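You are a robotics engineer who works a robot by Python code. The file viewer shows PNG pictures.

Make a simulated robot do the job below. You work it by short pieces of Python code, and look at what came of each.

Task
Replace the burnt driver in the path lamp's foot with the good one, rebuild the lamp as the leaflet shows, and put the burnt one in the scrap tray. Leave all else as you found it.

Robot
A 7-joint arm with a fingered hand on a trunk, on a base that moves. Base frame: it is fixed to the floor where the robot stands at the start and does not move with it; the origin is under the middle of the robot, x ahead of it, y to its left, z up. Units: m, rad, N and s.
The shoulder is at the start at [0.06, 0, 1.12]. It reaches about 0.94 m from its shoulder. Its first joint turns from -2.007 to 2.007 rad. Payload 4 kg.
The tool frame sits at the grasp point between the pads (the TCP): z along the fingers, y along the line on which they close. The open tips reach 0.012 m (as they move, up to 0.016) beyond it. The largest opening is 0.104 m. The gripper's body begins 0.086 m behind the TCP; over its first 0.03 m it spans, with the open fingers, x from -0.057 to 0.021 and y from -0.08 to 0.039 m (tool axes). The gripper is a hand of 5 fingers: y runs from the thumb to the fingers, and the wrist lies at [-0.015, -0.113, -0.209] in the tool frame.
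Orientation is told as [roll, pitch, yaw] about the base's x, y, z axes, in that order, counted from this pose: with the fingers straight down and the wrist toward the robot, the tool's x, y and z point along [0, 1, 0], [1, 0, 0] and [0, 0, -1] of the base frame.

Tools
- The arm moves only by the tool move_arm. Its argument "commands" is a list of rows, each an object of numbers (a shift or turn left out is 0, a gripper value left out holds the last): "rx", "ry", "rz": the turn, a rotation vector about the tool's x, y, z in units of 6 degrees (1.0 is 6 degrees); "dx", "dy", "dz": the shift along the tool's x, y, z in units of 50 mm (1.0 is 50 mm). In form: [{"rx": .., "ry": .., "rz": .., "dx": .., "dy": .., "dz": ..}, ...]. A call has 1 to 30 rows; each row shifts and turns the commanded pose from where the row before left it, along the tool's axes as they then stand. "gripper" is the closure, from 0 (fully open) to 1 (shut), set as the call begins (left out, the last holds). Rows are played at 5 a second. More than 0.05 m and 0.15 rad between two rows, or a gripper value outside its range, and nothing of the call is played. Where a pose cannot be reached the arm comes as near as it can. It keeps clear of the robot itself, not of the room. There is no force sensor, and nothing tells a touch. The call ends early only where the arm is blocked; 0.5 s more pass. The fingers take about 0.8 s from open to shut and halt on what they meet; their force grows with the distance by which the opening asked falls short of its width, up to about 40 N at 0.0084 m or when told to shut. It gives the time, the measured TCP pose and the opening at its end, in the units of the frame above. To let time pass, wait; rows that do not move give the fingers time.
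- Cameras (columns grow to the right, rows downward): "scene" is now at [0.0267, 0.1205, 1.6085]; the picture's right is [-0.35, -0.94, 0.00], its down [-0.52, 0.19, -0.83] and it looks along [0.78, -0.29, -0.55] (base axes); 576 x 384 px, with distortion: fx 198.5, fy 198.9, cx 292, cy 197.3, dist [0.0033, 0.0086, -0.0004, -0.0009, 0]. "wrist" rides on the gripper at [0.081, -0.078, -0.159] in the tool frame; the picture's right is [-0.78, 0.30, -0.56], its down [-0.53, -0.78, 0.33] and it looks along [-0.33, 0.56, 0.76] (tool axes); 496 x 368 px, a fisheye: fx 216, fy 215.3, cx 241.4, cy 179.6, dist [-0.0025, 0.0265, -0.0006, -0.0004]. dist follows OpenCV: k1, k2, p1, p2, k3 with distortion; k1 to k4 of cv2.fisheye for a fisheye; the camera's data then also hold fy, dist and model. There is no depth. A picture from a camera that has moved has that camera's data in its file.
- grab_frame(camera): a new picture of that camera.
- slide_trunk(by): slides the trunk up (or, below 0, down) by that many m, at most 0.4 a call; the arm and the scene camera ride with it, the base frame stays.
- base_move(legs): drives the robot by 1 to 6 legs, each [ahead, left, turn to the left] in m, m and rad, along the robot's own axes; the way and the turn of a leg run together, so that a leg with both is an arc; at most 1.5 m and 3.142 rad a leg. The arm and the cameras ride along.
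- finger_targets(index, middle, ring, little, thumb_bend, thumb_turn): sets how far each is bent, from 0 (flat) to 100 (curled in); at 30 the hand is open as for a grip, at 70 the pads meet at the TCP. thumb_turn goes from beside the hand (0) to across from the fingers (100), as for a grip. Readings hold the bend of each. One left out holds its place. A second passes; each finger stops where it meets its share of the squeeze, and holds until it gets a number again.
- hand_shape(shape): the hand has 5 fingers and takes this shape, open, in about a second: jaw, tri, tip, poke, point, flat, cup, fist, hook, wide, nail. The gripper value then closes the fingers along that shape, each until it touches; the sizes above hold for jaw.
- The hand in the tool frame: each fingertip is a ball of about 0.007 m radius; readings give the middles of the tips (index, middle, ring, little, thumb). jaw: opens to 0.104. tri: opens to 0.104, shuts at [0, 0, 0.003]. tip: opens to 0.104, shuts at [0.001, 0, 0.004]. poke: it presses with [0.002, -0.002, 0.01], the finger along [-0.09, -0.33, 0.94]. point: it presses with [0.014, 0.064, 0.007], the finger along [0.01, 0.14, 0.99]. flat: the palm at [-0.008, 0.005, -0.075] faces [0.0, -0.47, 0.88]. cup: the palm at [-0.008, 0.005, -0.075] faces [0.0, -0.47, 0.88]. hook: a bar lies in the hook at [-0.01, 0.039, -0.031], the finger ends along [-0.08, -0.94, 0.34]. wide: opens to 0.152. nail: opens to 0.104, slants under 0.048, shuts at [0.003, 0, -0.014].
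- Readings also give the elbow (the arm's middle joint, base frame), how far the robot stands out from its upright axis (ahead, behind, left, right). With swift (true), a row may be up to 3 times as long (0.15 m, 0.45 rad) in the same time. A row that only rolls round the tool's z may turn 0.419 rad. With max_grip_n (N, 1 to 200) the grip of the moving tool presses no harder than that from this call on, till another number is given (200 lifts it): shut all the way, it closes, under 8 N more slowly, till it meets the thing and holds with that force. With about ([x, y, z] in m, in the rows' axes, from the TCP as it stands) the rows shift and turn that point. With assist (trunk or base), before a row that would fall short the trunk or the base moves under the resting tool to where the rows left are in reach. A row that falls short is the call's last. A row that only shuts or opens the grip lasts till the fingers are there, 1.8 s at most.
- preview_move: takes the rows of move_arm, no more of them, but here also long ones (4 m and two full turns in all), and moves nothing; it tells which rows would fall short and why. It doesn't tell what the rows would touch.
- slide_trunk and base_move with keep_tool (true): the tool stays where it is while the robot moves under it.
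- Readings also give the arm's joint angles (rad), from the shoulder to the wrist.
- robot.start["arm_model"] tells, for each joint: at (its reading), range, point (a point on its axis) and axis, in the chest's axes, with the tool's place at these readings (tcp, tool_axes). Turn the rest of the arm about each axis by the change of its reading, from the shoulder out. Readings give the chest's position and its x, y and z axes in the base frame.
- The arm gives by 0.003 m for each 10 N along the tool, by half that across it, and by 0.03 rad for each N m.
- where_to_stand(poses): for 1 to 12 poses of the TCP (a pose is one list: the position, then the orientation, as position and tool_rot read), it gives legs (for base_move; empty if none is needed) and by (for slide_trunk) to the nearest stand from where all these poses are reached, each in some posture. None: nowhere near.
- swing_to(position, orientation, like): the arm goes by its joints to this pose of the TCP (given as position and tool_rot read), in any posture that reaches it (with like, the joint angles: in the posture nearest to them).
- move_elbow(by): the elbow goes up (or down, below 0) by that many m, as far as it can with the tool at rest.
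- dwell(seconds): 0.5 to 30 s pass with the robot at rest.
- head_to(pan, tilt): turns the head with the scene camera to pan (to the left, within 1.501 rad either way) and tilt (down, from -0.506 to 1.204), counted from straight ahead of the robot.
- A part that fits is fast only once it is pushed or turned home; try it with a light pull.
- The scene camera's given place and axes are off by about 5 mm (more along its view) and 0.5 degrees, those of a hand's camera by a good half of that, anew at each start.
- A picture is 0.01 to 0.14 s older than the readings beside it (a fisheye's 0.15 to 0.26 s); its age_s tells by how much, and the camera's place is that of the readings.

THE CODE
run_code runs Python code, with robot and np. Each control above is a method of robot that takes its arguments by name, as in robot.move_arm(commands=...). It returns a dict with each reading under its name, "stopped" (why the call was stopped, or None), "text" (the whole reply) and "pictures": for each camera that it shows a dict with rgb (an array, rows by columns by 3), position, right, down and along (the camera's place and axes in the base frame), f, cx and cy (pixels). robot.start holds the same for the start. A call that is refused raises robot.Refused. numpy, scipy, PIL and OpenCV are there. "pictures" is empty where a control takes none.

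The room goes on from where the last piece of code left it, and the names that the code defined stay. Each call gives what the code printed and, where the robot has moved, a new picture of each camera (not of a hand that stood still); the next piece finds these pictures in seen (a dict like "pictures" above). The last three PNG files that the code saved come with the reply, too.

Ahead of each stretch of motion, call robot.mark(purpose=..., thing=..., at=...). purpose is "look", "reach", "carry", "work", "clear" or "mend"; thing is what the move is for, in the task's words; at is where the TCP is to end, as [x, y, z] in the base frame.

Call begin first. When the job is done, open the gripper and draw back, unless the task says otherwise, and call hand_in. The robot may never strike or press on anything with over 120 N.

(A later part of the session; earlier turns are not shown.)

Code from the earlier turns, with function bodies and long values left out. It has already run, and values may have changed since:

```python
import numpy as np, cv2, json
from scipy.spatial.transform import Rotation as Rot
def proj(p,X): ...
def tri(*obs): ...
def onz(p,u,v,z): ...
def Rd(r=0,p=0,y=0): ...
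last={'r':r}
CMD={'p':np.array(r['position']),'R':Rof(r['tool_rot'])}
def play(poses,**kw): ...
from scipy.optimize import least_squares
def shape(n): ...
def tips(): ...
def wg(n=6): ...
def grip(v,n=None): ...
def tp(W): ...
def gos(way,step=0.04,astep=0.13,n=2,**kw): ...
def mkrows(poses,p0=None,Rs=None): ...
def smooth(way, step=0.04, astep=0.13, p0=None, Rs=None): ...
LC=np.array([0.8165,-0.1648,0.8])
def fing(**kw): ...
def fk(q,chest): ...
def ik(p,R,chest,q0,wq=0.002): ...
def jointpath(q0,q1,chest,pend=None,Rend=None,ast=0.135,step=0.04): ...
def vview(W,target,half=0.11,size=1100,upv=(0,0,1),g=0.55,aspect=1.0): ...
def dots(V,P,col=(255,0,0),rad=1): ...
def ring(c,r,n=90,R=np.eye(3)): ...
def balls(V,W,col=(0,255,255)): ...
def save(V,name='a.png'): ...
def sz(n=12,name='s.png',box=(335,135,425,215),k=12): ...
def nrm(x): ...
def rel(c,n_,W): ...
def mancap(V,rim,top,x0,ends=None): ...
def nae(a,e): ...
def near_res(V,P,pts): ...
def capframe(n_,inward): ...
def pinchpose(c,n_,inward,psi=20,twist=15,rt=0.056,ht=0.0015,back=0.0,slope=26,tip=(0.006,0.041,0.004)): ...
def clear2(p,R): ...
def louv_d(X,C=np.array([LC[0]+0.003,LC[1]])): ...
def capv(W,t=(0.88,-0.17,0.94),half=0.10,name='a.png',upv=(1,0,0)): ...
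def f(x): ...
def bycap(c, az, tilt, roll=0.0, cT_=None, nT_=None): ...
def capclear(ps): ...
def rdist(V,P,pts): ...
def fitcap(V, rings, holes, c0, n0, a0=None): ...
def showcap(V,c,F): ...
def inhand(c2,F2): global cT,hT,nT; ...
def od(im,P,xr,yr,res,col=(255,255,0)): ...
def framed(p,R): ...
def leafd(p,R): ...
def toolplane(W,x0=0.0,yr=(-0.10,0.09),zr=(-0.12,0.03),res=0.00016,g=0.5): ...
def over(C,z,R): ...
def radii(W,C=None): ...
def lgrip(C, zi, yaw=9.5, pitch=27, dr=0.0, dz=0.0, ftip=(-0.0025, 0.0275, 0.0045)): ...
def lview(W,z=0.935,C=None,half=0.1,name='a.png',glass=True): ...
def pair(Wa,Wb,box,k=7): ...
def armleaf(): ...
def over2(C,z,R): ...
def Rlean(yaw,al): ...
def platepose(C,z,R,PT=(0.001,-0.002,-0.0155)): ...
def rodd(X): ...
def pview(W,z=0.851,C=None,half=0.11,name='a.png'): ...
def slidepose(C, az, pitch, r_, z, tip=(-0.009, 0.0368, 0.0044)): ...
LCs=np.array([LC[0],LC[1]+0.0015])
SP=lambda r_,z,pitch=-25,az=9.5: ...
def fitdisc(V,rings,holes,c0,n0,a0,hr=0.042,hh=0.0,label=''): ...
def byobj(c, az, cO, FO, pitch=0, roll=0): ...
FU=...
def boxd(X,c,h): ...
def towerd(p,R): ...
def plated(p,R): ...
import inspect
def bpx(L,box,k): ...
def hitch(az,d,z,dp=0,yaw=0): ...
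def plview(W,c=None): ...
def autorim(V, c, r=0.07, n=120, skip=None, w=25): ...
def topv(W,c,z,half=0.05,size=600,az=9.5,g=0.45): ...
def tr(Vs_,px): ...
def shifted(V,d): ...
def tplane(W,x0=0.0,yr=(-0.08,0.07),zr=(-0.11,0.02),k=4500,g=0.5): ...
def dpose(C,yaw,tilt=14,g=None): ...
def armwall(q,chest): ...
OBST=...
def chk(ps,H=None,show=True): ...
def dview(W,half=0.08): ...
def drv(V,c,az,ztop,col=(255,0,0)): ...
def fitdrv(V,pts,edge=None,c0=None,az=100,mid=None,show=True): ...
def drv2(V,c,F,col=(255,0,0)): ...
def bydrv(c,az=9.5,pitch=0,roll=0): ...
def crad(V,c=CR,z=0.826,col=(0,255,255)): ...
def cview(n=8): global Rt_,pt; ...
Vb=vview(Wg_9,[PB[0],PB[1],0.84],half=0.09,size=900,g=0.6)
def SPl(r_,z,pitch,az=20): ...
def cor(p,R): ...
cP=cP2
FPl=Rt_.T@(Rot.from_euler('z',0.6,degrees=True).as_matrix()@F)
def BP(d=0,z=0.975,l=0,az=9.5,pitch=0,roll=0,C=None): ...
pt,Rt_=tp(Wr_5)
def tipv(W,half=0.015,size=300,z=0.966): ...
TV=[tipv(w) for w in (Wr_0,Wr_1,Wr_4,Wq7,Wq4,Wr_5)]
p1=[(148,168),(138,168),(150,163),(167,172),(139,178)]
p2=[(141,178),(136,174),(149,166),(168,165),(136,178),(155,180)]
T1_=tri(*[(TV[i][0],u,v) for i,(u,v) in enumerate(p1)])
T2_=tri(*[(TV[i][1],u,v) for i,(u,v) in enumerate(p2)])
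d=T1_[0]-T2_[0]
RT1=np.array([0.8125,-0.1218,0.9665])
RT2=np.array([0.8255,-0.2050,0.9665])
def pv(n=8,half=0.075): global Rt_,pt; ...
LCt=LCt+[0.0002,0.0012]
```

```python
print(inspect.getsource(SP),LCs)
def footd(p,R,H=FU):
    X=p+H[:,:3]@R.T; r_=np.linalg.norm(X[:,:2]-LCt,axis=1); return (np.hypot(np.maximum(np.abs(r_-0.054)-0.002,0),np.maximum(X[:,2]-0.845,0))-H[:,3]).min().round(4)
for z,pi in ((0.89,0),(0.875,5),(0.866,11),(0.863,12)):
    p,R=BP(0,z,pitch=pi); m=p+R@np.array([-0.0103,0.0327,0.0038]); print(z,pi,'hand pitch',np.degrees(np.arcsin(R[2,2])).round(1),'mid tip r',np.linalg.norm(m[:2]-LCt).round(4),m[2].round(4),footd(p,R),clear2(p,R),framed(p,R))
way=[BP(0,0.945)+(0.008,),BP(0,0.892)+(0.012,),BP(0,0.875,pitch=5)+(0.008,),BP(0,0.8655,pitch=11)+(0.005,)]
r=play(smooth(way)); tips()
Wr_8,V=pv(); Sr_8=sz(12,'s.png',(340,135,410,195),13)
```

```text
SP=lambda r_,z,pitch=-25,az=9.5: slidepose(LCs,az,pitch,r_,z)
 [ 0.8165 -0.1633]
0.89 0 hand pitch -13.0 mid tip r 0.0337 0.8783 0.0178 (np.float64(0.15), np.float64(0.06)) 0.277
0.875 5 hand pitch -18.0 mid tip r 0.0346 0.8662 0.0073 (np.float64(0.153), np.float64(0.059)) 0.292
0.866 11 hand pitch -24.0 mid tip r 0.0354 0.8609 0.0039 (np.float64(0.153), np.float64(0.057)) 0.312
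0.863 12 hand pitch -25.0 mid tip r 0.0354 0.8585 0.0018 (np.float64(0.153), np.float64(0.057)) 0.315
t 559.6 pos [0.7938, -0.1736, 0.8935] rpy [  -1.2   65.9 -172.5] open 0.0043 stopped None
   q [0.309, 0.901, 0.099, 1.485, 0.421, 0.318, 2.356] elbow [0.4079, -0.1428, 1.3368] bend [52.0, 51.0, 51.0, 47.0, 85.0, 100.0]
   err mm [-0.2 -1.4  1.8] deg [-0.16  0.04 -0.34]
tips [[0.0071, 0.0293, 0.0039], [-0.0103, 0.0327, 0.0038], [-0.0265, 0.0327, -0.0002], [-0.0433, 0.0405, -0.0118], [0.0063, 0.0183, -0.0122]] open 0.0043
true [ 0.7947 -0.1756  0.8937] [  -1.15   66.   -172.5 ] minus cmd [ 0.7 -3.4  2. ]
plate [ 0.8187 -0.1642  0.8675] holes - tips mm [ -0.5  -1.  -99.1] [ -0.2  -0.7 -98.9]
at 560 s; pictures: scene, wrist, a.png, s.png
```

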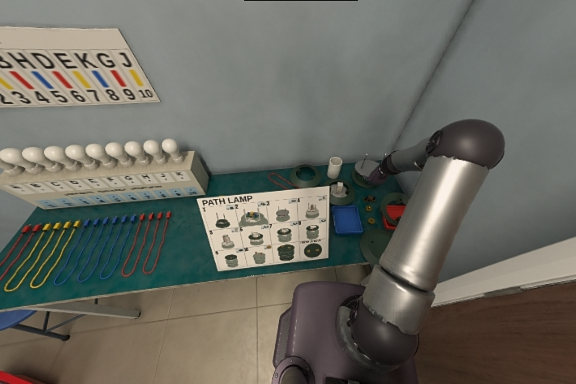

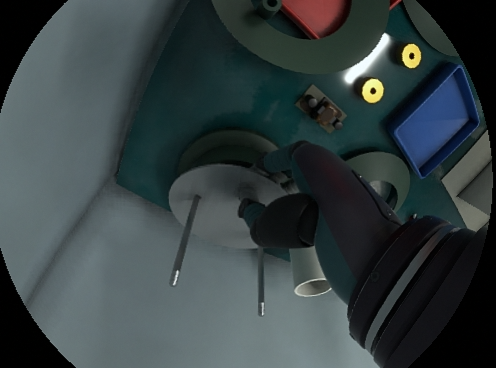

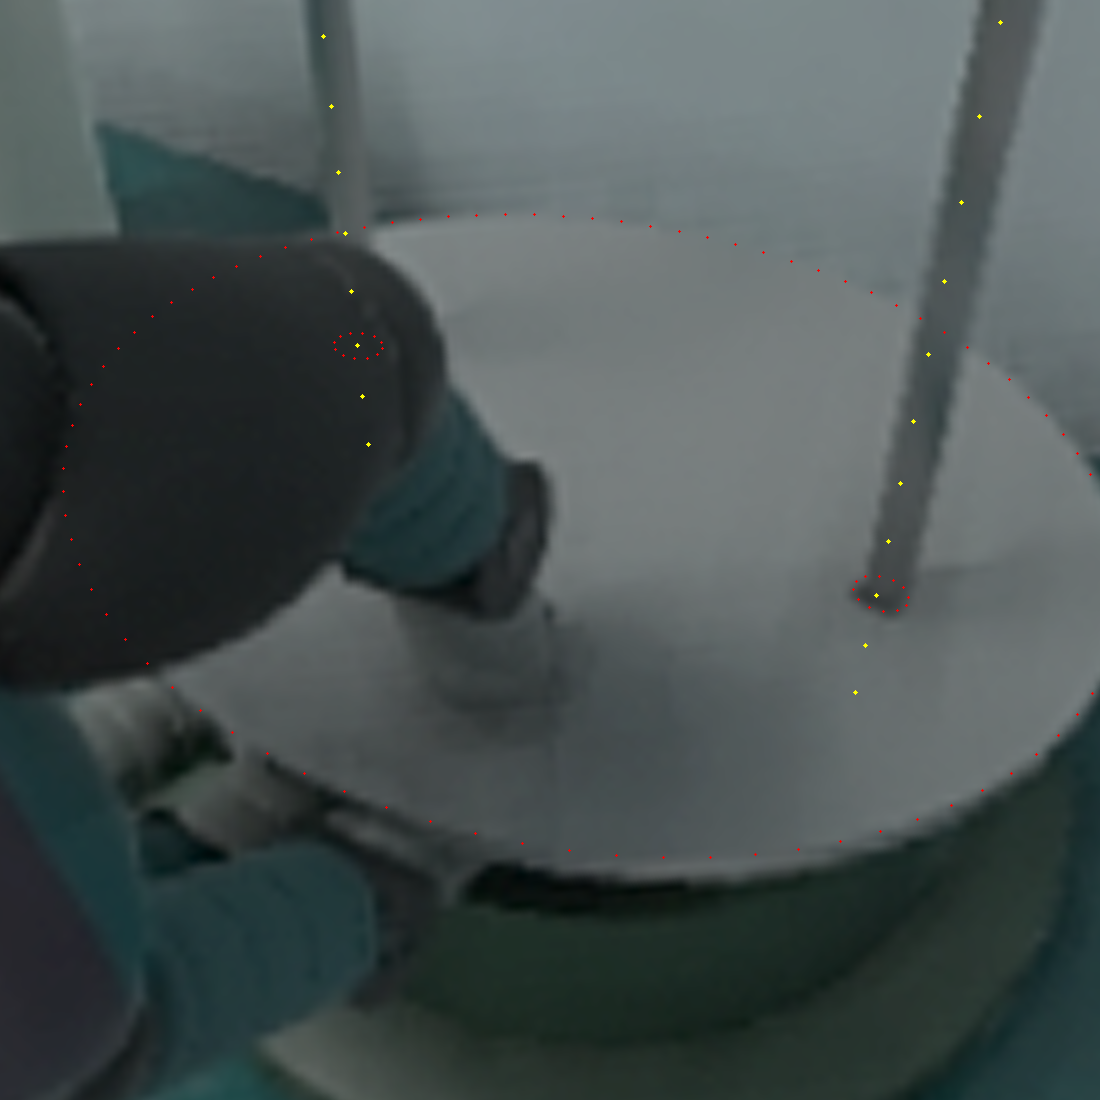

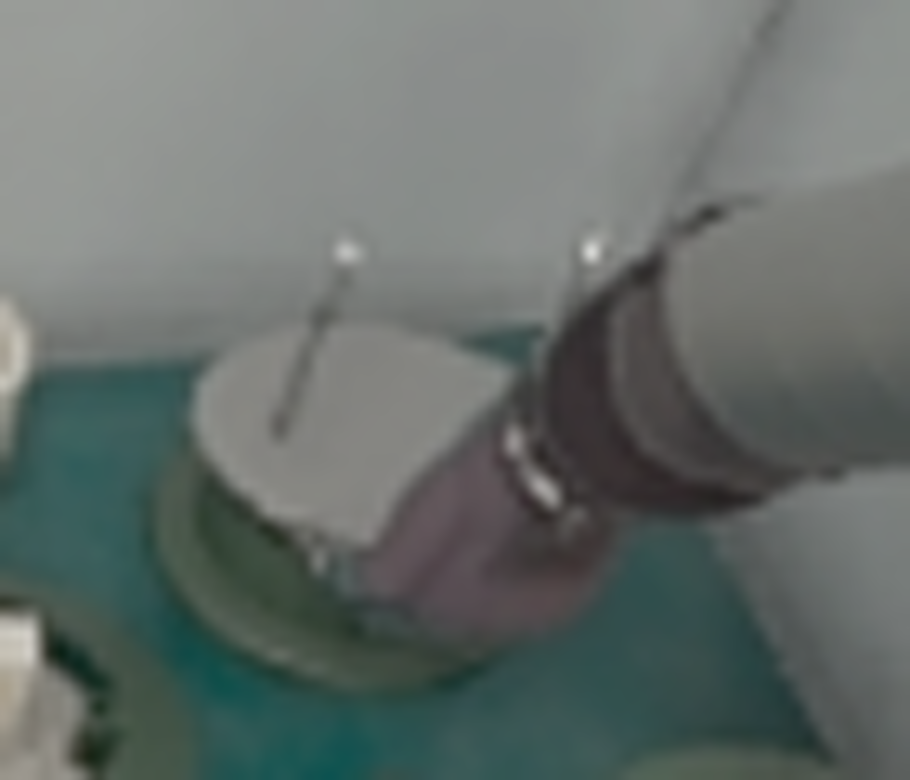

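```python
robot.mark(purpose='clear',thing='cover plate',at=list(SP(0.10,0.86)[0]))
fing(index=47,middle=47,ring=47,thumb_bend=55)
LCs=np.array([0.8175,-0.1612])
SP=lambda r_,z,pitch=-25,az=8: slidepose(LCs,az,pitch,r_,z)
way=[SP(0.052,0.8585)+(0.008,),SP(0.061,0.854)+(0.006,),SP(0.0665,0.846)+(0.006,),SP(0.070,0.836)+(0.006,),SP(0.088,0.833)+(0.01,),SP(0.100,0.845)+(0.012,),SP(0.108,0.875)+(0.025,)]
ps=smooth(way); print([footd(p,R) for p,R in ps])
play(ps)
wg(2); Wr_9=wg(8); pt,Rt_=tp(Wr_9)
V=vview(Wr_9,[LC[0]-0.01,LC[1],0.86],half=0.1,size=1100,g=0.6); dots(V,ring([0.819,-0.1636,0.853],0.07)); save(V); S=sz(12,'s.png',(340,135,410,195),13)
```

```text
bend [48.0, 48.0, 47.0, 47.0, 53.0, 100.0] open 0.0464 
  tips [[0.007, 0.036, 0.0036], [-0.011, 0.0357, 0.0038], [-0.0268, 0.0377, -0.0001], [-0.0433, 0.0405, -0.0118], [0.0011, -0.0254, 0.0031]] 
  span [0.0617 0.0623 0.0691 0.0808]
[np.float64(0.0047), np.float64(0.0038), np.float64(0.0027), np.float64(0.0027), np.float64(0.0044), np.float64(0.0067), np.float64(0.0083), np.float64(0.0139), np.float64(0.025), np.float64(0.0338), np.float64(0.0412), np.float64(0.0537)]
t 564.0 pos [0.7218, -0.1843, 0.9112] rpy [ 1.000e-01  6.500e+01 -1.719e+02] open 0.0495 stopped None
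   q [0.414, 0.74, 0.155, 1.74, 0.449, 0.248, 2.269] elbow [0.3648, -0.1553, 1.376] bend [47.0, 47.0, 47.0, 47.0, 52.0, 100.0]
   err mm [-1.5 -0.8  1. ] deg [-0.02 -0.03  0.06]
true [ 0.7234 -0.1856  0.9114] [-3.0000e-02  6.5100e+01 -1.7191e+02] minus cmd [ 0.1 -2.   1.2]
at 564 s; pictures: scene, wrist, a.png, s.png
```

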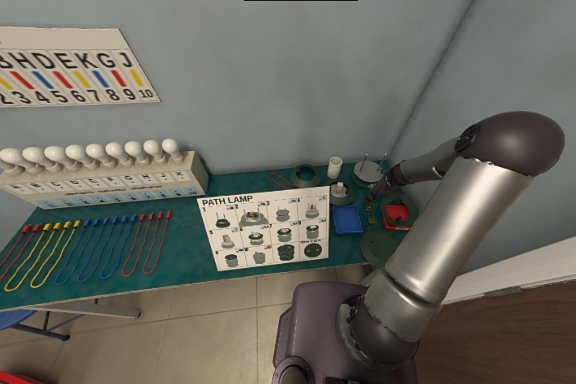

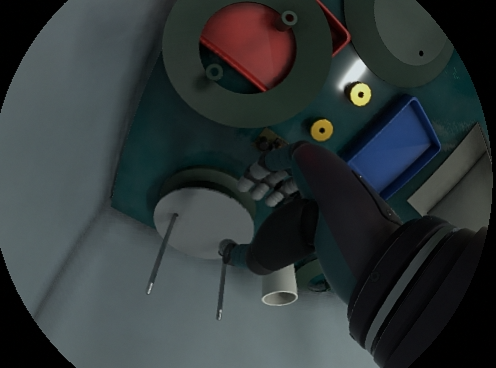

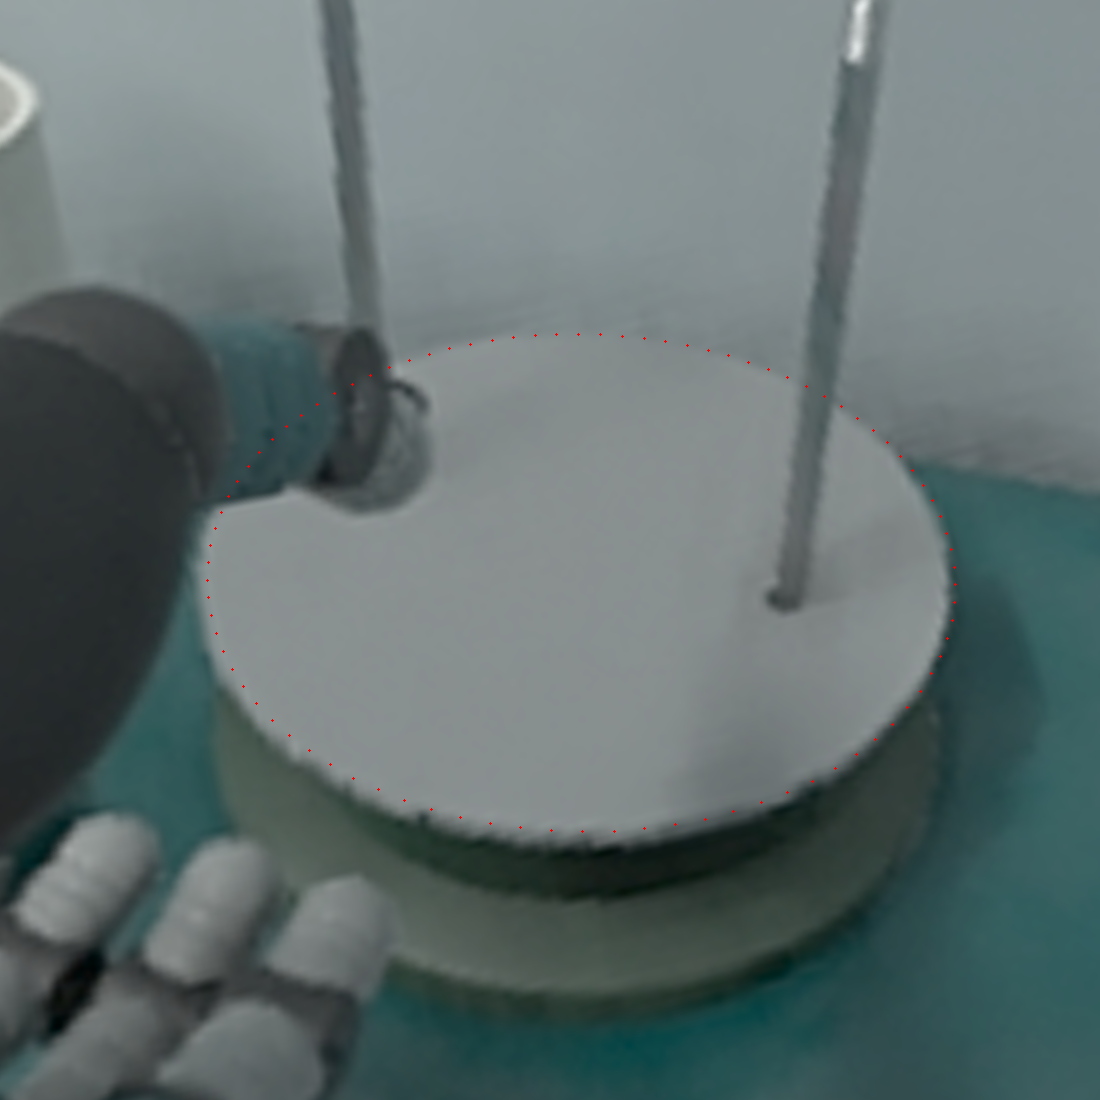

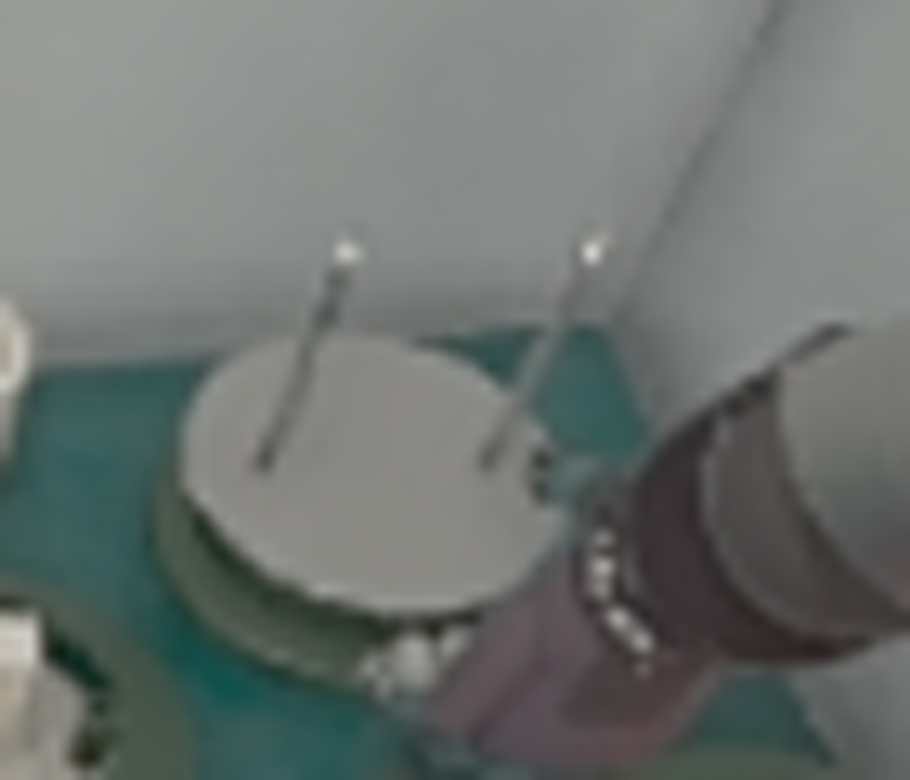

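```python
OBST['plate']=lambda X:np.hypot(np.maximum(np.linalg.norm(X[:,:2]-LC[:2],axis=1)-0.07,0),np.maximum(X[:,2]-0.85,0))
OBST['glass']=lambda X:np.hypot(np.maximum(np.linalg.norm(X[:,:2]-[0.8115,0.005],axis=1)-0.031,0),np.maximum(X[:,2]-0.893,0))
SL=np.array([0.6943,-0.0668]); L3c=np.array([0.6925,-0.0249])
RL3=Rd(0,0,2.5); pS=np.array([SL[0],SL[1]+0.005,0.875])
qn=np.array(last['r']['joint angles']); chest=np.array(last['r']['chest position'])
qT,e=ik(pS,RL3,chest,np.array([0.15,0.85,0.0,1.75,-0.3,-0.7,0.1])); print(qT.round(2),e,fk(qT,chest)[2][3].round(2),armwall(qT,chest))
jp=jointpath(qn,qT,chest,pS,RL3); n=len(jp)
ps=[(p+np.array([-0.01,0,0.02])*np.sin(np.pi*((i+1)/n)),R) for i,(p,R) in enumerate(jp)]
chk(ps); print(np.array([p for p,R in ps])[::2].round(3)); print(robot.preview_move(commands=mkrows(ps))['text'])
```

```text
[ 0.12  0.75  0.09  1.8  -0.26 -0.05  0.15] 4.499299857725606e-06 [ 0.39 -0.09  1.37] (np.float64(0.304), np.float64(0.139))
23 {'plate': (0.038, 0), 'tower': (0.025, 21), 'rods': (0.054, 22), 'foot': (0.053, 0), 'back': (0.159, 22), 'right': (0.071, 0), 'leaf': (0.074, 22), 'glass': (0.053, 22)}
[[ 0.724 -0.176  0.913]
 [ 0.723 -0.161  0.917]
 [ 0.72  -0.146  0.92 ]
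 [ 0.717 -0.13   0.921]
 [ 0.712 -0.116  0.92 ]
 [ 0.707 -0.104  0.917]
 [ 0.702 -0.092  0.912]
 [ 0.698 -0.083  0.906]
 [ 0.695 -0.076  0.899]
 [ 0.693 -0.07   0.891]
 [ 0.693 -0.066  0.882]
 [ 0.694 -0.062  0.875]]
every row is in reach
fingertips at the last pose, as now bent (base frame): [[0.731, -0.055, 0.872], [0.732, -0.072, 0.872], [0.734, -0.088, 0.876], [0.736, -0.103, 0.888], [0.667, -0.063, 0.873]]
at 564 s; pictures: scene, wrist
```

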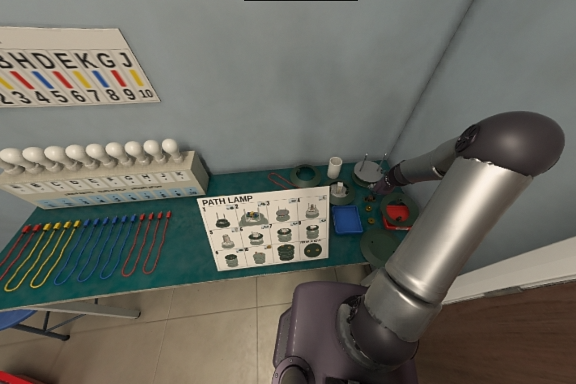

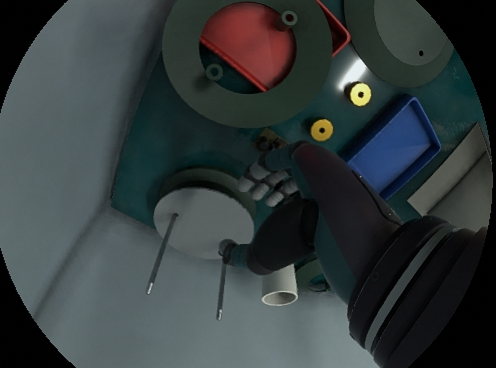

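```python
robot.mark(purpose='reach',thing='louvre',at=[SL[0],SL[1]+0.004,0.829])
shape('tip')
play(ps,gripper=0.78,max_grip_n=14); tips()
wg(2); Wl_0=wg(8); pt,Rt_=tp(Wl_0); print(armleaf())
def louv(V,c,F,col=(255,0,0),n=60):
    # c: centre at the level of the inner edge's top; F[:,0] toward the left sleeve
    dots(V,ring(c,0.0475,n,F),col); dots(V,ring(c-0.0168*F[:,2],0.08,n,F),col)
    for s in (1,-1): dots(V,ring(c+s*0.042*F[:,0]+0.003*F[:,2],0.006,12,F),col)
def FL_(az): return Rot.from_euler('z',az,degrees=True).as_matrix()
V=vview(Wl_0,[L3c[0],L3c[1]-0.01,0.835],half=0.09,size=1100,g=0.55); louv(V,np.r_[L3c,0.828],FL_(92.5)); balls(V,Wl_0); save(V)
```

```text
tip 0.0975 [31.0, 92.0, 94.0, 94.0, 30.0, 97.0] [[-0.0005, 0.0584, 0.0019], [-0.0082, -0.0037, -0.0463], [-0.0255, -0.0073, -0.0532], [-0.0376, -0.0085, -0.0586], [-0.0001, -0.0591, 0.0015]]
t 570.3 pos [0.6958, -0.063, 0.876] rpy [-0.2 -0.1  2.5] open 0.0234 stopped None
   q [0.04, 0.749, -0.019, 1.798, -0.932, -0.084, 0.862] elbow [0.384, -0.0711, 1.3761] bend [61.0, 93.0, 95.0, 96.0, 61.0, 100.0]
   err mm [ 1.5 -1.2  1. ] deg [-0.17 -0.06 -0.04]
tips [[0.0013, 0.018, 0.0046], [-0.0092, -0.0043, -0.0472], [-0.0251, -0.0072, -0.0552], [-0.0372, -0.0079, -0.0618], [-0.0001, -0.0188, 0.0034]] open 0.0234
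true [ 0.6947 -0.0633  0.874 ] [-0.04 -0.08  2.44] minus cmd [ 0.4 -1.5 -1. ]
0.137
at 570 s; pictures: scene, wrist, a.png
```

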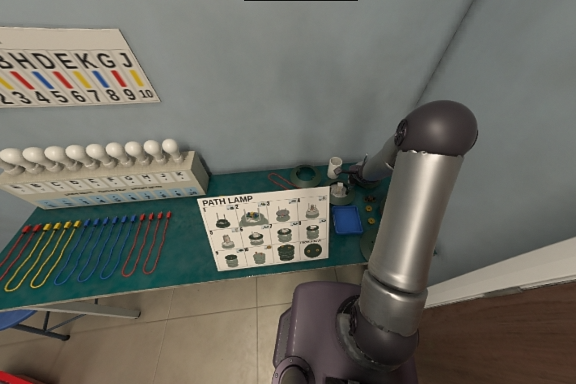

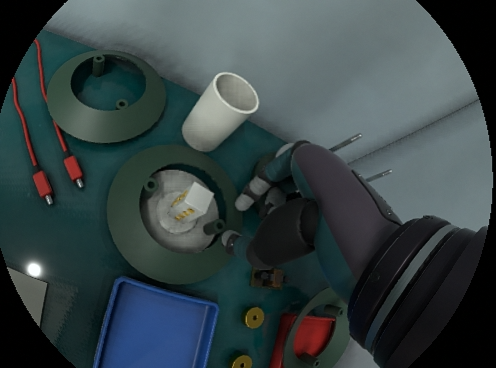

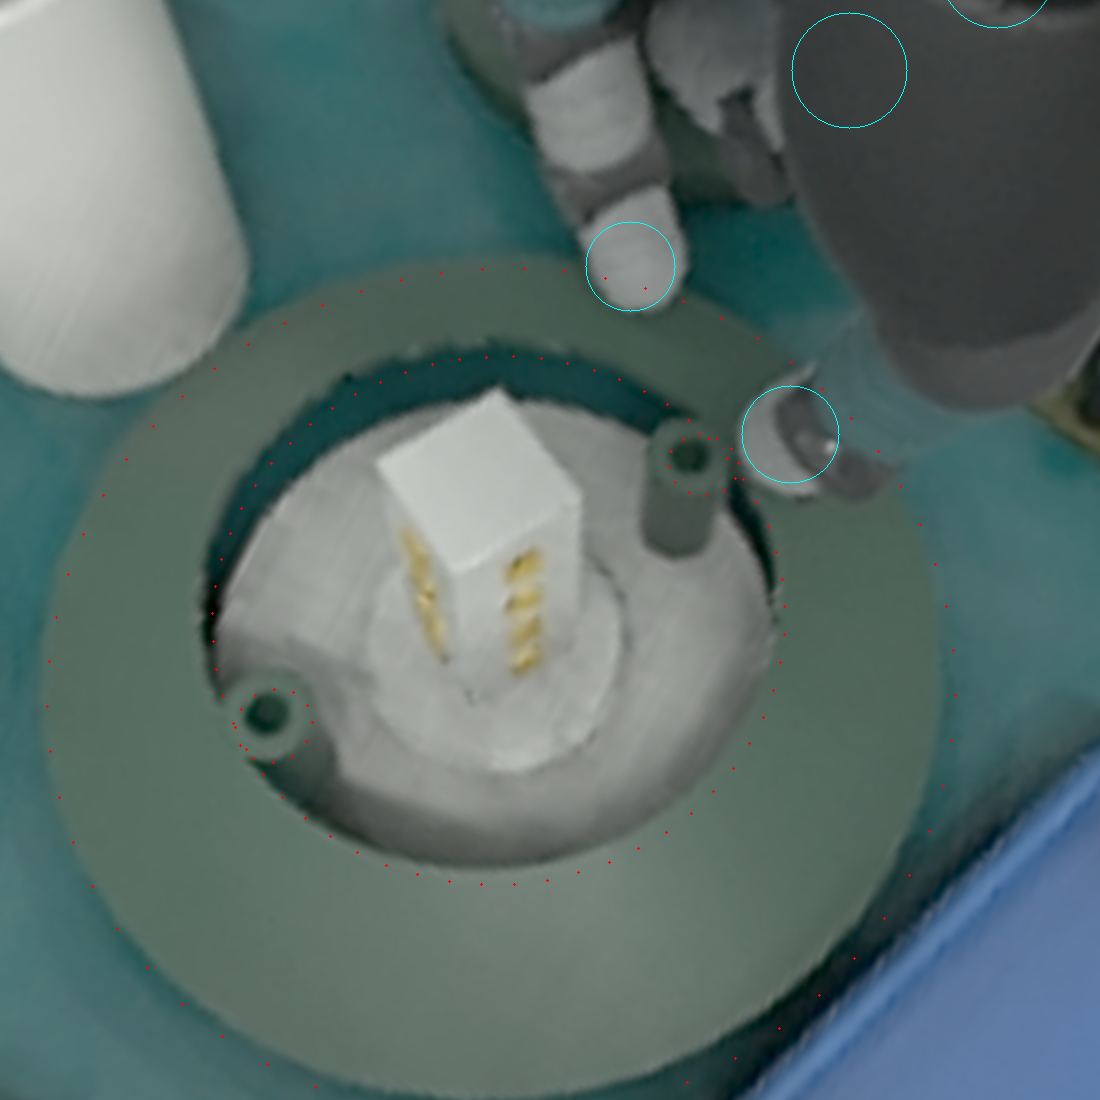

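```python
inn=np.array([(203,600),(212,530),(250,455),(310,395),(400,352),(490,340),(580,356),(660,395),(776,600),(765,680),(720,765),(640,832),(560,860),(480,868),(400,856),(320,822),(260,772)],float)
rimv=np.array([(45,700),(55,570),(100,460),(170,378),(290,295),(400,262),(490,255),(570,263),(800,370),(920,530),(940,640),(925,790),(870,915),(770,1010),(650,1072),(500,1098),(340,1080),(200,1015),(100,900),(55,790)],float)
def f(x):
    c=x[:3]; F=FL_(x[3]); return np.r_[rdist(V,ring(c,x[4],240),inn),rdist(V,ring(c-[0,0,x[5]],x[6],240),rimv),3*(proj(V,c+0.042*F[:,0]+[0,0,x[7]])[0]-[267,715]),3*(proj(V,c-0.042*F[:,0]+[0,0,x[7]])[0]-[688,456])]
so=least_squares(f,[0.693,-0.025,0.828,92.5,0.0475,0.0168,0.08,0.003],x_scale=[.001,.001,.001,1,.001,.001,.001,.001]); print(so.x.round(4),np.sqrt((so.fun**2).mean()))
zt=so.x[2]+so.x[7]
print([np.linalg.norm(onz(V,*a,zt)-onz(V,*b,zt)).round(4) for a,b in [((646,455),(730,455)),((220,718),(314,715)),((669,456),(707,456)),((246,715),(289,715))]])
print(tri((V,688,456),(Vb,599,607)),tri((V,267,715),(Vb,289,373)))
```

```text
[ 6.95900e-01 -2.48000e-02  8.27900e-01  9.30832e+01  4.82000e-02
  1.59000e-02  8.01000e-02  5.00000e-04] 3.2772955422060313
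[np.float64(0.0148), np.float64(0.015), np.float64(0.0066), np.float64(0.0068)]
(array([ 0.6964, -0.0661,  0.8296]), [0.0012, 0.0012]) (array([0.6915, 0.0171, 0.8317]), [0.0008, 0.0008])
at 570 s; pictures: none, as the robot has not moved
```

```python
SL=np.array([0.6965,-0.0660]); RL3=Rd(0,0,1.0); dirL=np.array([np.cos(np.radians(93)),np.sin(np.radians(93)),0])
def pinchat(S,zball,inw,R,d):
    return np.array([S[0],S[1],zball])+inw*d-R@np.array([0.0006,-0.0004,0.004])
b_=np.array([-0.0004,0.0015,0.0005])
p1=pinchat(SL,0.8255,0.008,RL3,dirL)+b_
r=gos([(p1+[0,0,0.012],RL3,0.018),(p1,RL3,0.006)],n=1,gripper=0.8); tips()
wg(2); Wl_1=wg(8); pt,Rt_=tp(Wl_1)
V1=vview(Wl_1,[SL[0],SL[1]+0.01,0.83],half=0.045,size=1000,g=0.55); louv(V1,np.array([0.6943,-0.0241,0.828]),FL_(93)); balls(V1,Wl_1); save(V1)
print((pt+np.array(last['r']['fingertips'])@Rt_.T).round(4))
```

```text
t 571.5 pos [0.6969, -0.0569, 0.8311] rpy [0.  0.1 1. ] open 0.0182 stopped None
   q [-0.131, 0.876, -0.209, 1.772, -0.768, -0.202, 0.838] elbow [0.4156, -0.0228, 1.3426] bend [61.0, 93.0, 95.0, 96.0, 64.0, 100.0]
   err mm [0.8 0.2 1.1] deg [-0.    0.11  0.03]
tips [[-0.0001, 0.0164, 0.0039], [-0.0092, -0.0043, -0.0472], [-0.0251, -0.0072, -0.0552], [-0.0374, -0.0079, -0.0603], [0.0, -0.0176, 0.0035]] open 0.0182
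true [ 0.6954 -0.0576  0.8299] [-0.02  0.16  0.91] minus cmd [-0.7 -0.5 -0.1]
[[ 0.7118 -0.0574  0.826 ]
 [ 0.6914 -0.0668  0.8771]
 [ 0.6888 -0.0828  0.8851]
 [ 0.6883 -0.0951  0.8902]
 [ 0.6778 -0.0579  0.8265]]
at 571 s; pictures: scene, wrist, a.png
```

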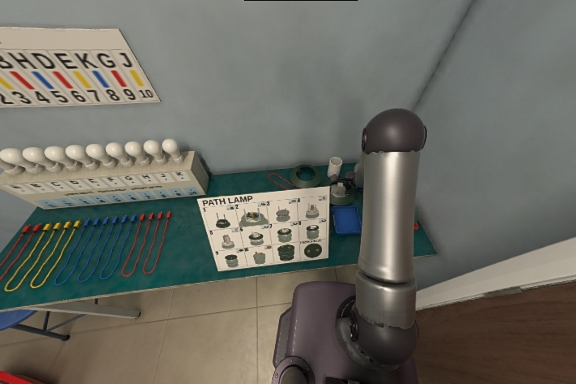

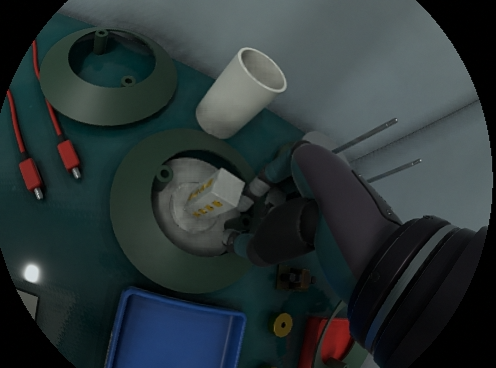

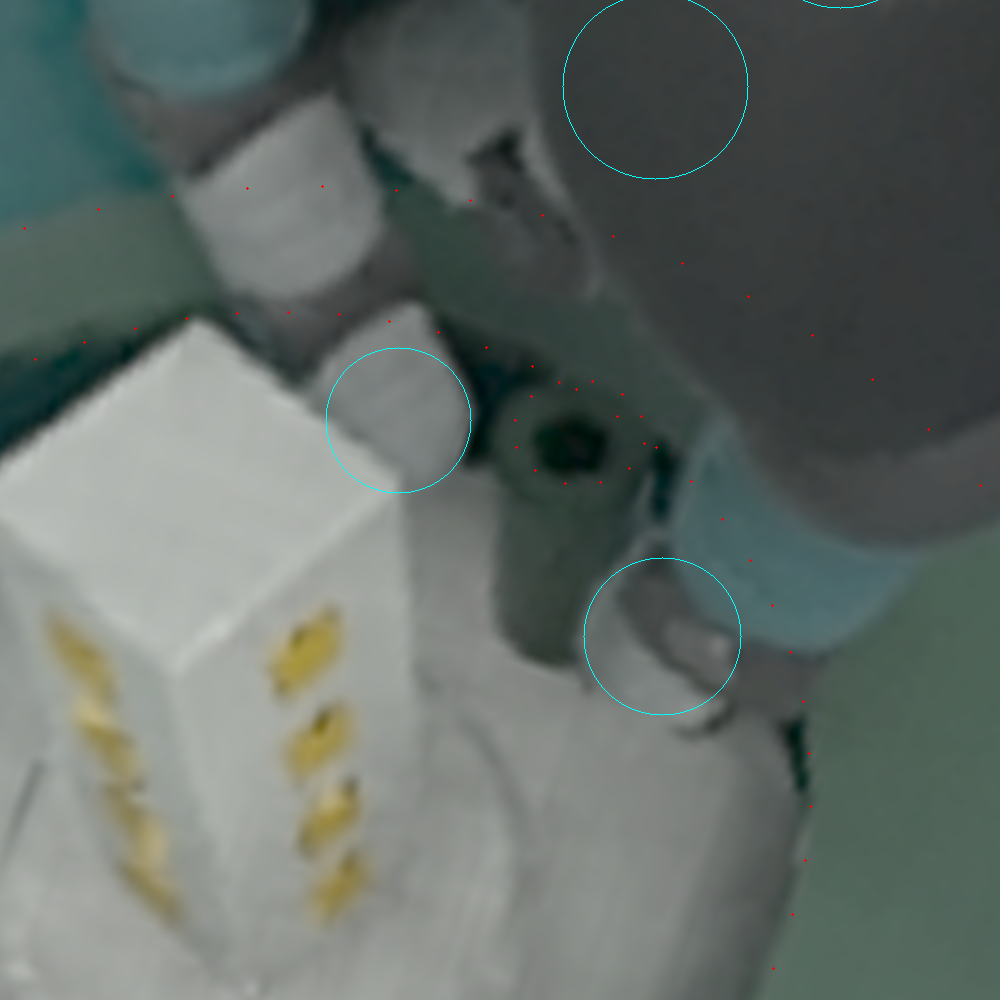

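```python
print(tri((V1,570,444),(V,688,456)),tri((V1,570,444),(V,688,456),(Vb,599,607)))
for z in (0.828,0.830,0.832): print(onz(V1,570,444,z))
S_=onz(V1,570,444,0.830); X=pt+np.array(last['r']['fingertips'])@Rt_.T; m=(X[0]+X[4])/2
tg=S_+0.0038*dirL; d=tg-m; d[2]=-0.0005; print(d)
p2=CMD['p']+d
robot.mark(purpose='reach',thing='louvre',at=list(p2))
play([(CMD['p']+d*0.5,RL3),(p2,RL3),(p2,RL3),(p2,RL3)],gripper=1.0,max_grip_n=14); tips()
wg(2); Wl_2=wg(8); pt,Rt_=tp(Wl_2)
V2=vview(Wl_2,[SL[0],SL[1]+0.01,0.83],half=0.045,size=1000,g=0.55); louv(V2,np.array([0.6943,-0.0241,0.828]),FL_(93)); balls(V2,Wl_2); save(V2)
print((pt+np.array(last['r']['fingertips'])@Rt_.T).round(4))
```

```text
(array([ 0.7005, -0.069 ,  0.8226]), [0.0002, 0.0002]) (array([ 0.6969, -0.066 ,  0.8288]), [0.0004, 0.0011, 0.0013])
[ 0.6976 -0.0661  0.828 ]
[ 0.6966 -0.065   0.83  ]
[ 0.6956 -0.0639  0.832 ]
[ 0.0016139  -0.00355008 -0.0005    ]
t 572.8 pos [0.6985, -0.0612, 0.831] rpy [-0.1  0.1  0.9] open 0.0 stopped None
   q [-0.115, 0.876, -0.202, 1.768, -0.778, -0.202, 0.838] elbow [0.4106, -0.0287, 1.3426] bend [67.0, 93.0, 96.0, 97.0, 70.0, 100.0]
   err mm [ 0.8 -0.5  1.5] deg [-0.06  0.11 -0.08]
tips [[0.0012, 0.0069, 0.0045], [-0.0093, -0.0044, -0.0486], [-0.0249, -0.0087, -0.0565], [-0.0364, -0.0074, -0.0618], [-0.0002, -0.0054, 0.0033]] open 0.0
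true [ 0.6972 -0.0611  0.8305] [-0.1   0.19  0.9 ] minus cmd [-0.5 -0.5  1. ]
[[ 0.7041 -0.0598  0.826 ]
 [ 0.6931 -0.0704  0.8791]
 [ 0.6891 -0.0861  0.8871]
 [ 0.6906 -0.0975  0.8924]
 [ 0.6918 -0.0614  0.8272]]
at 573 s; pictures: scene, wrist, a.png
```

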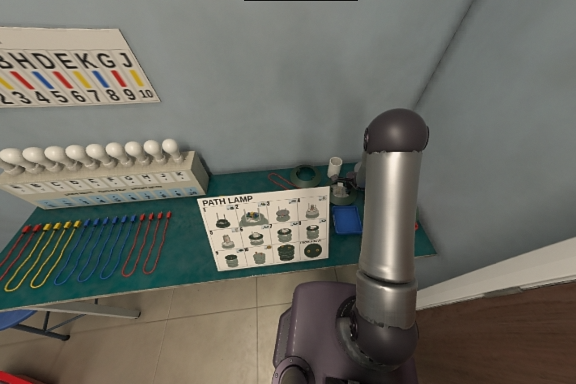

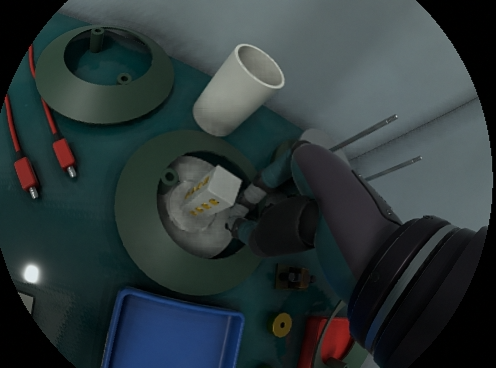

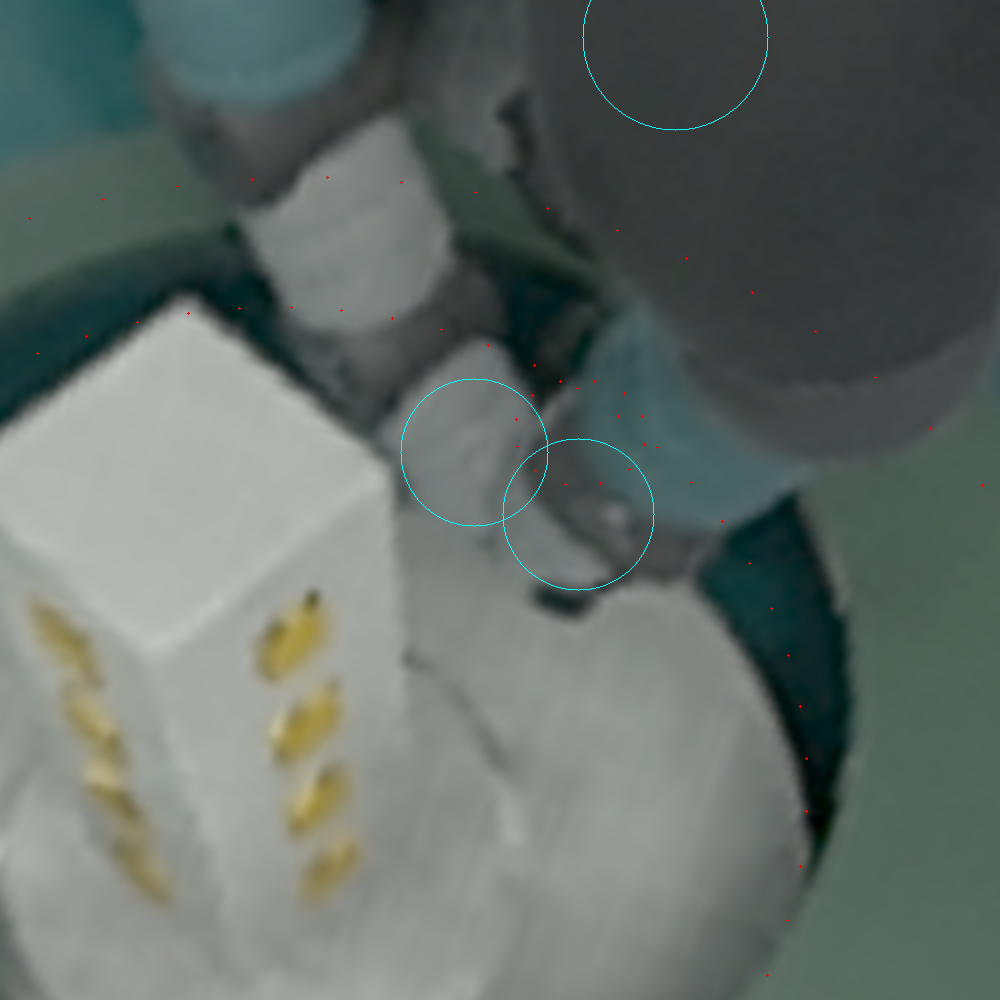

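```python
robot.mark(purpose='mend',thing='louvre',at=list(CMD['p']))
grip(0.82)
wg(2); Wl_3=wg(8); pt,Rt_=tp(Wl_3)
V=vview(Wl_3,[L3c[0],L3c[1]-0.015,0.835],half=0.09,size=1100,g=0.55); louv(V,np.array([0.6943,-0.0241,0.828]),FL_(93)); balls(V,Wl_3); save(V)
```

```text
t 573.8 pos [0.6985, -0.0612, 0.8311] rpy [-0.1  0.1  0.9] open 0.0167 stopped None
   q [-0.115, 0.876, -0.202, 1.768, -0.778, -0.202, 0.838] elbow [0.4106, -0.0287, 1.3426] bend [63.0, 93.0, 95.0, 96.0, 63.0, 100.0]
tips [[0.0008, 0.014, 0.0041], [-0.0091, -0.0041, -0.047], [-0.025, -0.0064, -0.0553], [-0.0364, -0.0074, -0.0618], [0.0003, -0.0172, 0.0033]] open 0.0167
true [ 0.6972 -0.0611  0.8305] [-0.1   0.18  0.89] minus cmd [-0.5 -0.5  1. ]
at 574 s; pictures: scene, wrist, a.png
```

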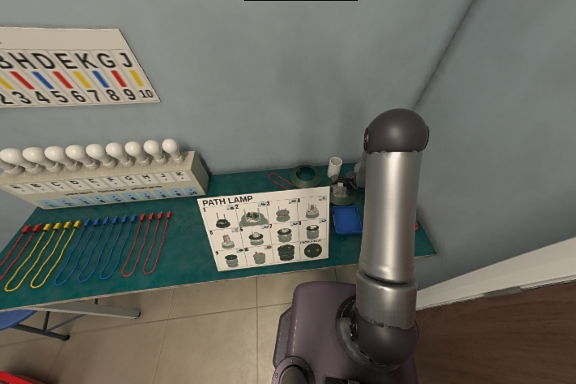

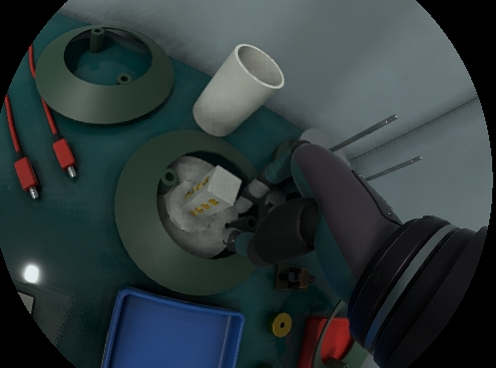

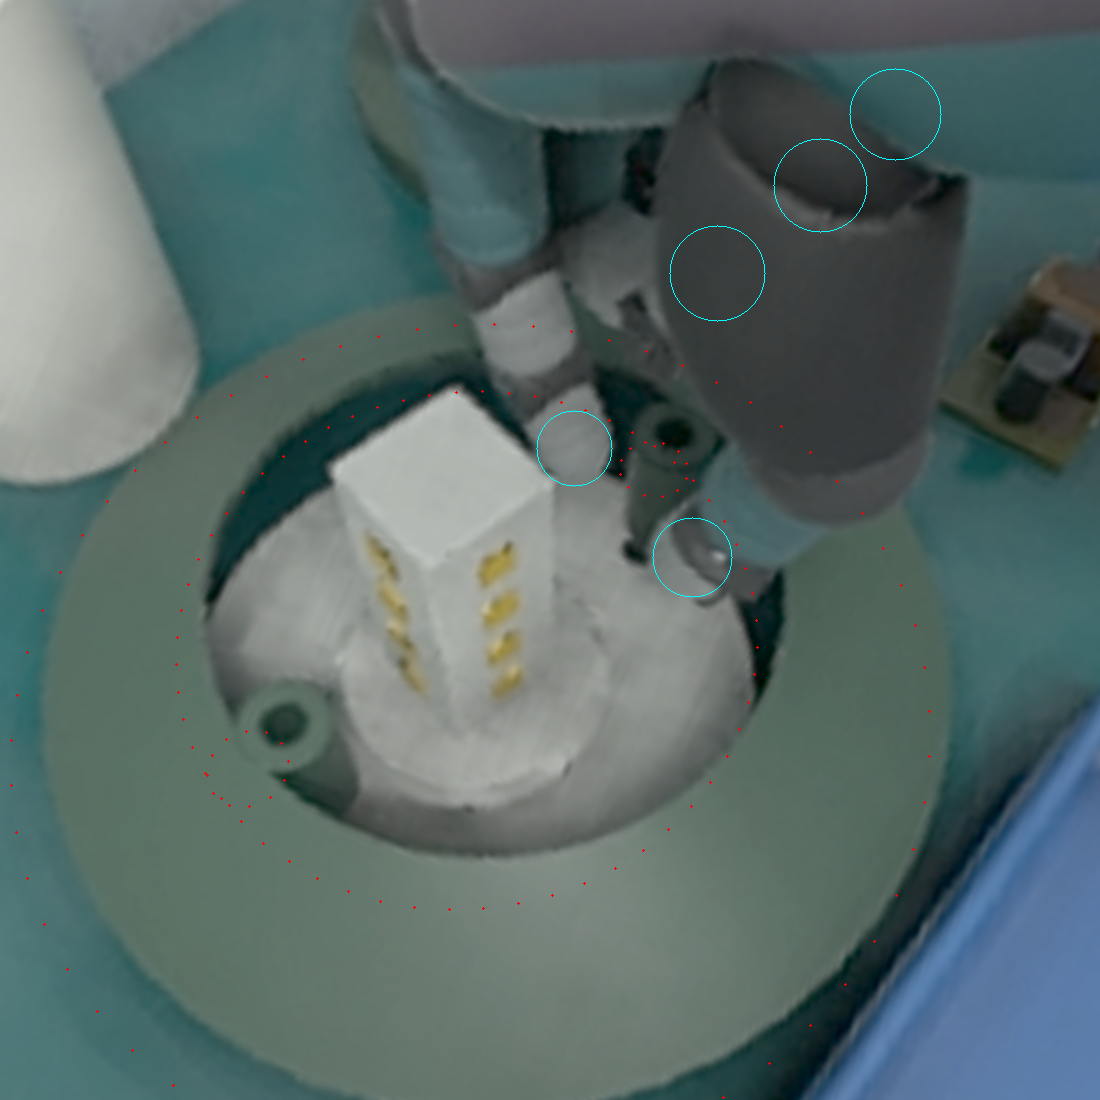

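```python
LM=dict(ri=0.0482,ro=0.0801,drop=0.0159,top=0.001)
def fitlouv(V,inn,rimv,bores,c0,az0,level=False,show=True):
    # bores: list of (+1 left/-1 right,u,v)
    def un(x): return x[:3],Rot.from_euler('ZYX',[x[3],0 if level else x[4],0 if level else x[5]],degrees=True).as_matrix()
    def f(x):
        c,F=un(x); r=[]
        if len(inn): r.append(rdist(V,ring(c,LM['ri'],240,F),np.array(inn,float)))
        if len(rimv): r.append(rdist(V,ring(c-LM['drop']*F[:,2],LM['ro'],240,F),np.array(rimv,float)))
        for s,u,v in bores: r.append(3*(proj(V,c+s*0.042*F[:,0]+LM['top']*F[:,2])[0]-[u,v]))
        r.append(x[4:6]*1e-3); return np.concatenate(r)
    so=least_squares(f,np.r_[c0,az0,0,0],x_scale=[.001]*3+[1]*3,loss='soft_l1',f_scale=4); c,F=un(so.x)
    if show: print('louvre c',c.round(4),'az %.1f left-down %.1f far-down %.1f'%(so.x[3],so.x[4],so.x[5]),'rms %.1f'%np.sqrt((so.fun**2).mean()),'sleeves',(c+0.042*F[:,0]).round(4),(c-0.042*F[:,0]).round(4))
    return c,F
inn=[(205,600),(222,520),(265,450),(340,390),(420,355),(610,362),(785,600),(770,690),(720,770),(640,825),(560,850),(480,856),(400,846),(320,812)]
rimv=[(45,720),(60,590),(115,470),(200,378),(300,325),(400,296),(910,520),(945,620),(950,720),(925,840),(860,950),(770,1035),(660,1090),(300,1078),(180,1000),(90,890),(55,800)]
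c,F=fitlouv(V,inn,rimv,[(1,284,726),(-1,673,433)],[0.695,-0.033,0.828],93)
c,F=fitlouv(V,inn,rimv,[(1,284,726),(-1,673,433)],[0.695,-0.033,0.828],93,level=True)
X=pt+np.array(last['r']['fingertips'])@Rt_.T
for k in (0,4): print((F.T@(X[k]-c)).round(4))
```

```text
louvre c [ 0.6972 -0.0321  0.8301] az 93.5 left-down 0.7 far-down -1.2 rms 3.5 sleeves [0.6946 0.0098 0.8296] [ 0.6998 -0.074   0.8306]
louvre c [ 0.6973 -0.032   0.8304] az 94.0 left-down 0.0 far-down 0.0 rms 4.4 sleeves [0.6944 0.0099 0.8304] [ 0.7002 -0.0739  0.8304]
[-0.029  -0.012  -0.0041]
[-0.0278  0.0192 -0.0032]
at 574 s; pictures: none, as the robot has not moved
```

```python
m=(X[0]+X[4])/2; tg=c-0.0378*F[:,0]; d=tg-m; d[2]=0.0005; print(d)
RL3=Rd(0,0,2.5); p0=CMD['p'].copy()
robot.mark(purpose='mend',thing='louvre',at=list(p0+d))
gos([(p0+[d[0],d[1]*0.35,0],RL3,0.005),(p0+d,RL3,0.004)],n=1)
wg(2); Wl_4=wg(6); pt,Rt_=tp(Wl_4)
V=vview(Wl_4,[L3c[0],L3c[1]-0.03,0.835],half=0.05,size=1000,g=0.55); louv(V,c,F); balls(V,Wl_4); save(V)
X=pt+np.array(last['r']['fingertips'])@Rt_.T
for k in (0,4): print((F.T@(X[k]-c)).round(4))
```

```text
[ 0.00426106 -0.00912139  0.0005    ]
t 575.3 pos [0.7031, -0.0702, 0.8313] rpy [-0.1 -0.1  2.3] open 0.0174 stopped None
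   q [-0.051, 0.878, -0.154, 1.749, -0.841, -0.197, 0.833] elbow [0.4157, -0.0442, 1.3446] bend [63.0, 93.0, 95.0, 96.0, 63.0, 100.0]
   err mm [ 1.1 -0.4  1.3] deg [-0.11 -0.06 -0.15]
true [ 0.7024 -0.0696  0.831 ] [-0.14 -0.06  2.29] minus cmd [0.5 0.2 1. ]
[-0.0382 -0.0175 -0.0034]
[-0.037   0.0146 -0.0028]
at 575 s; pictures: scene, wrist, a.png
```

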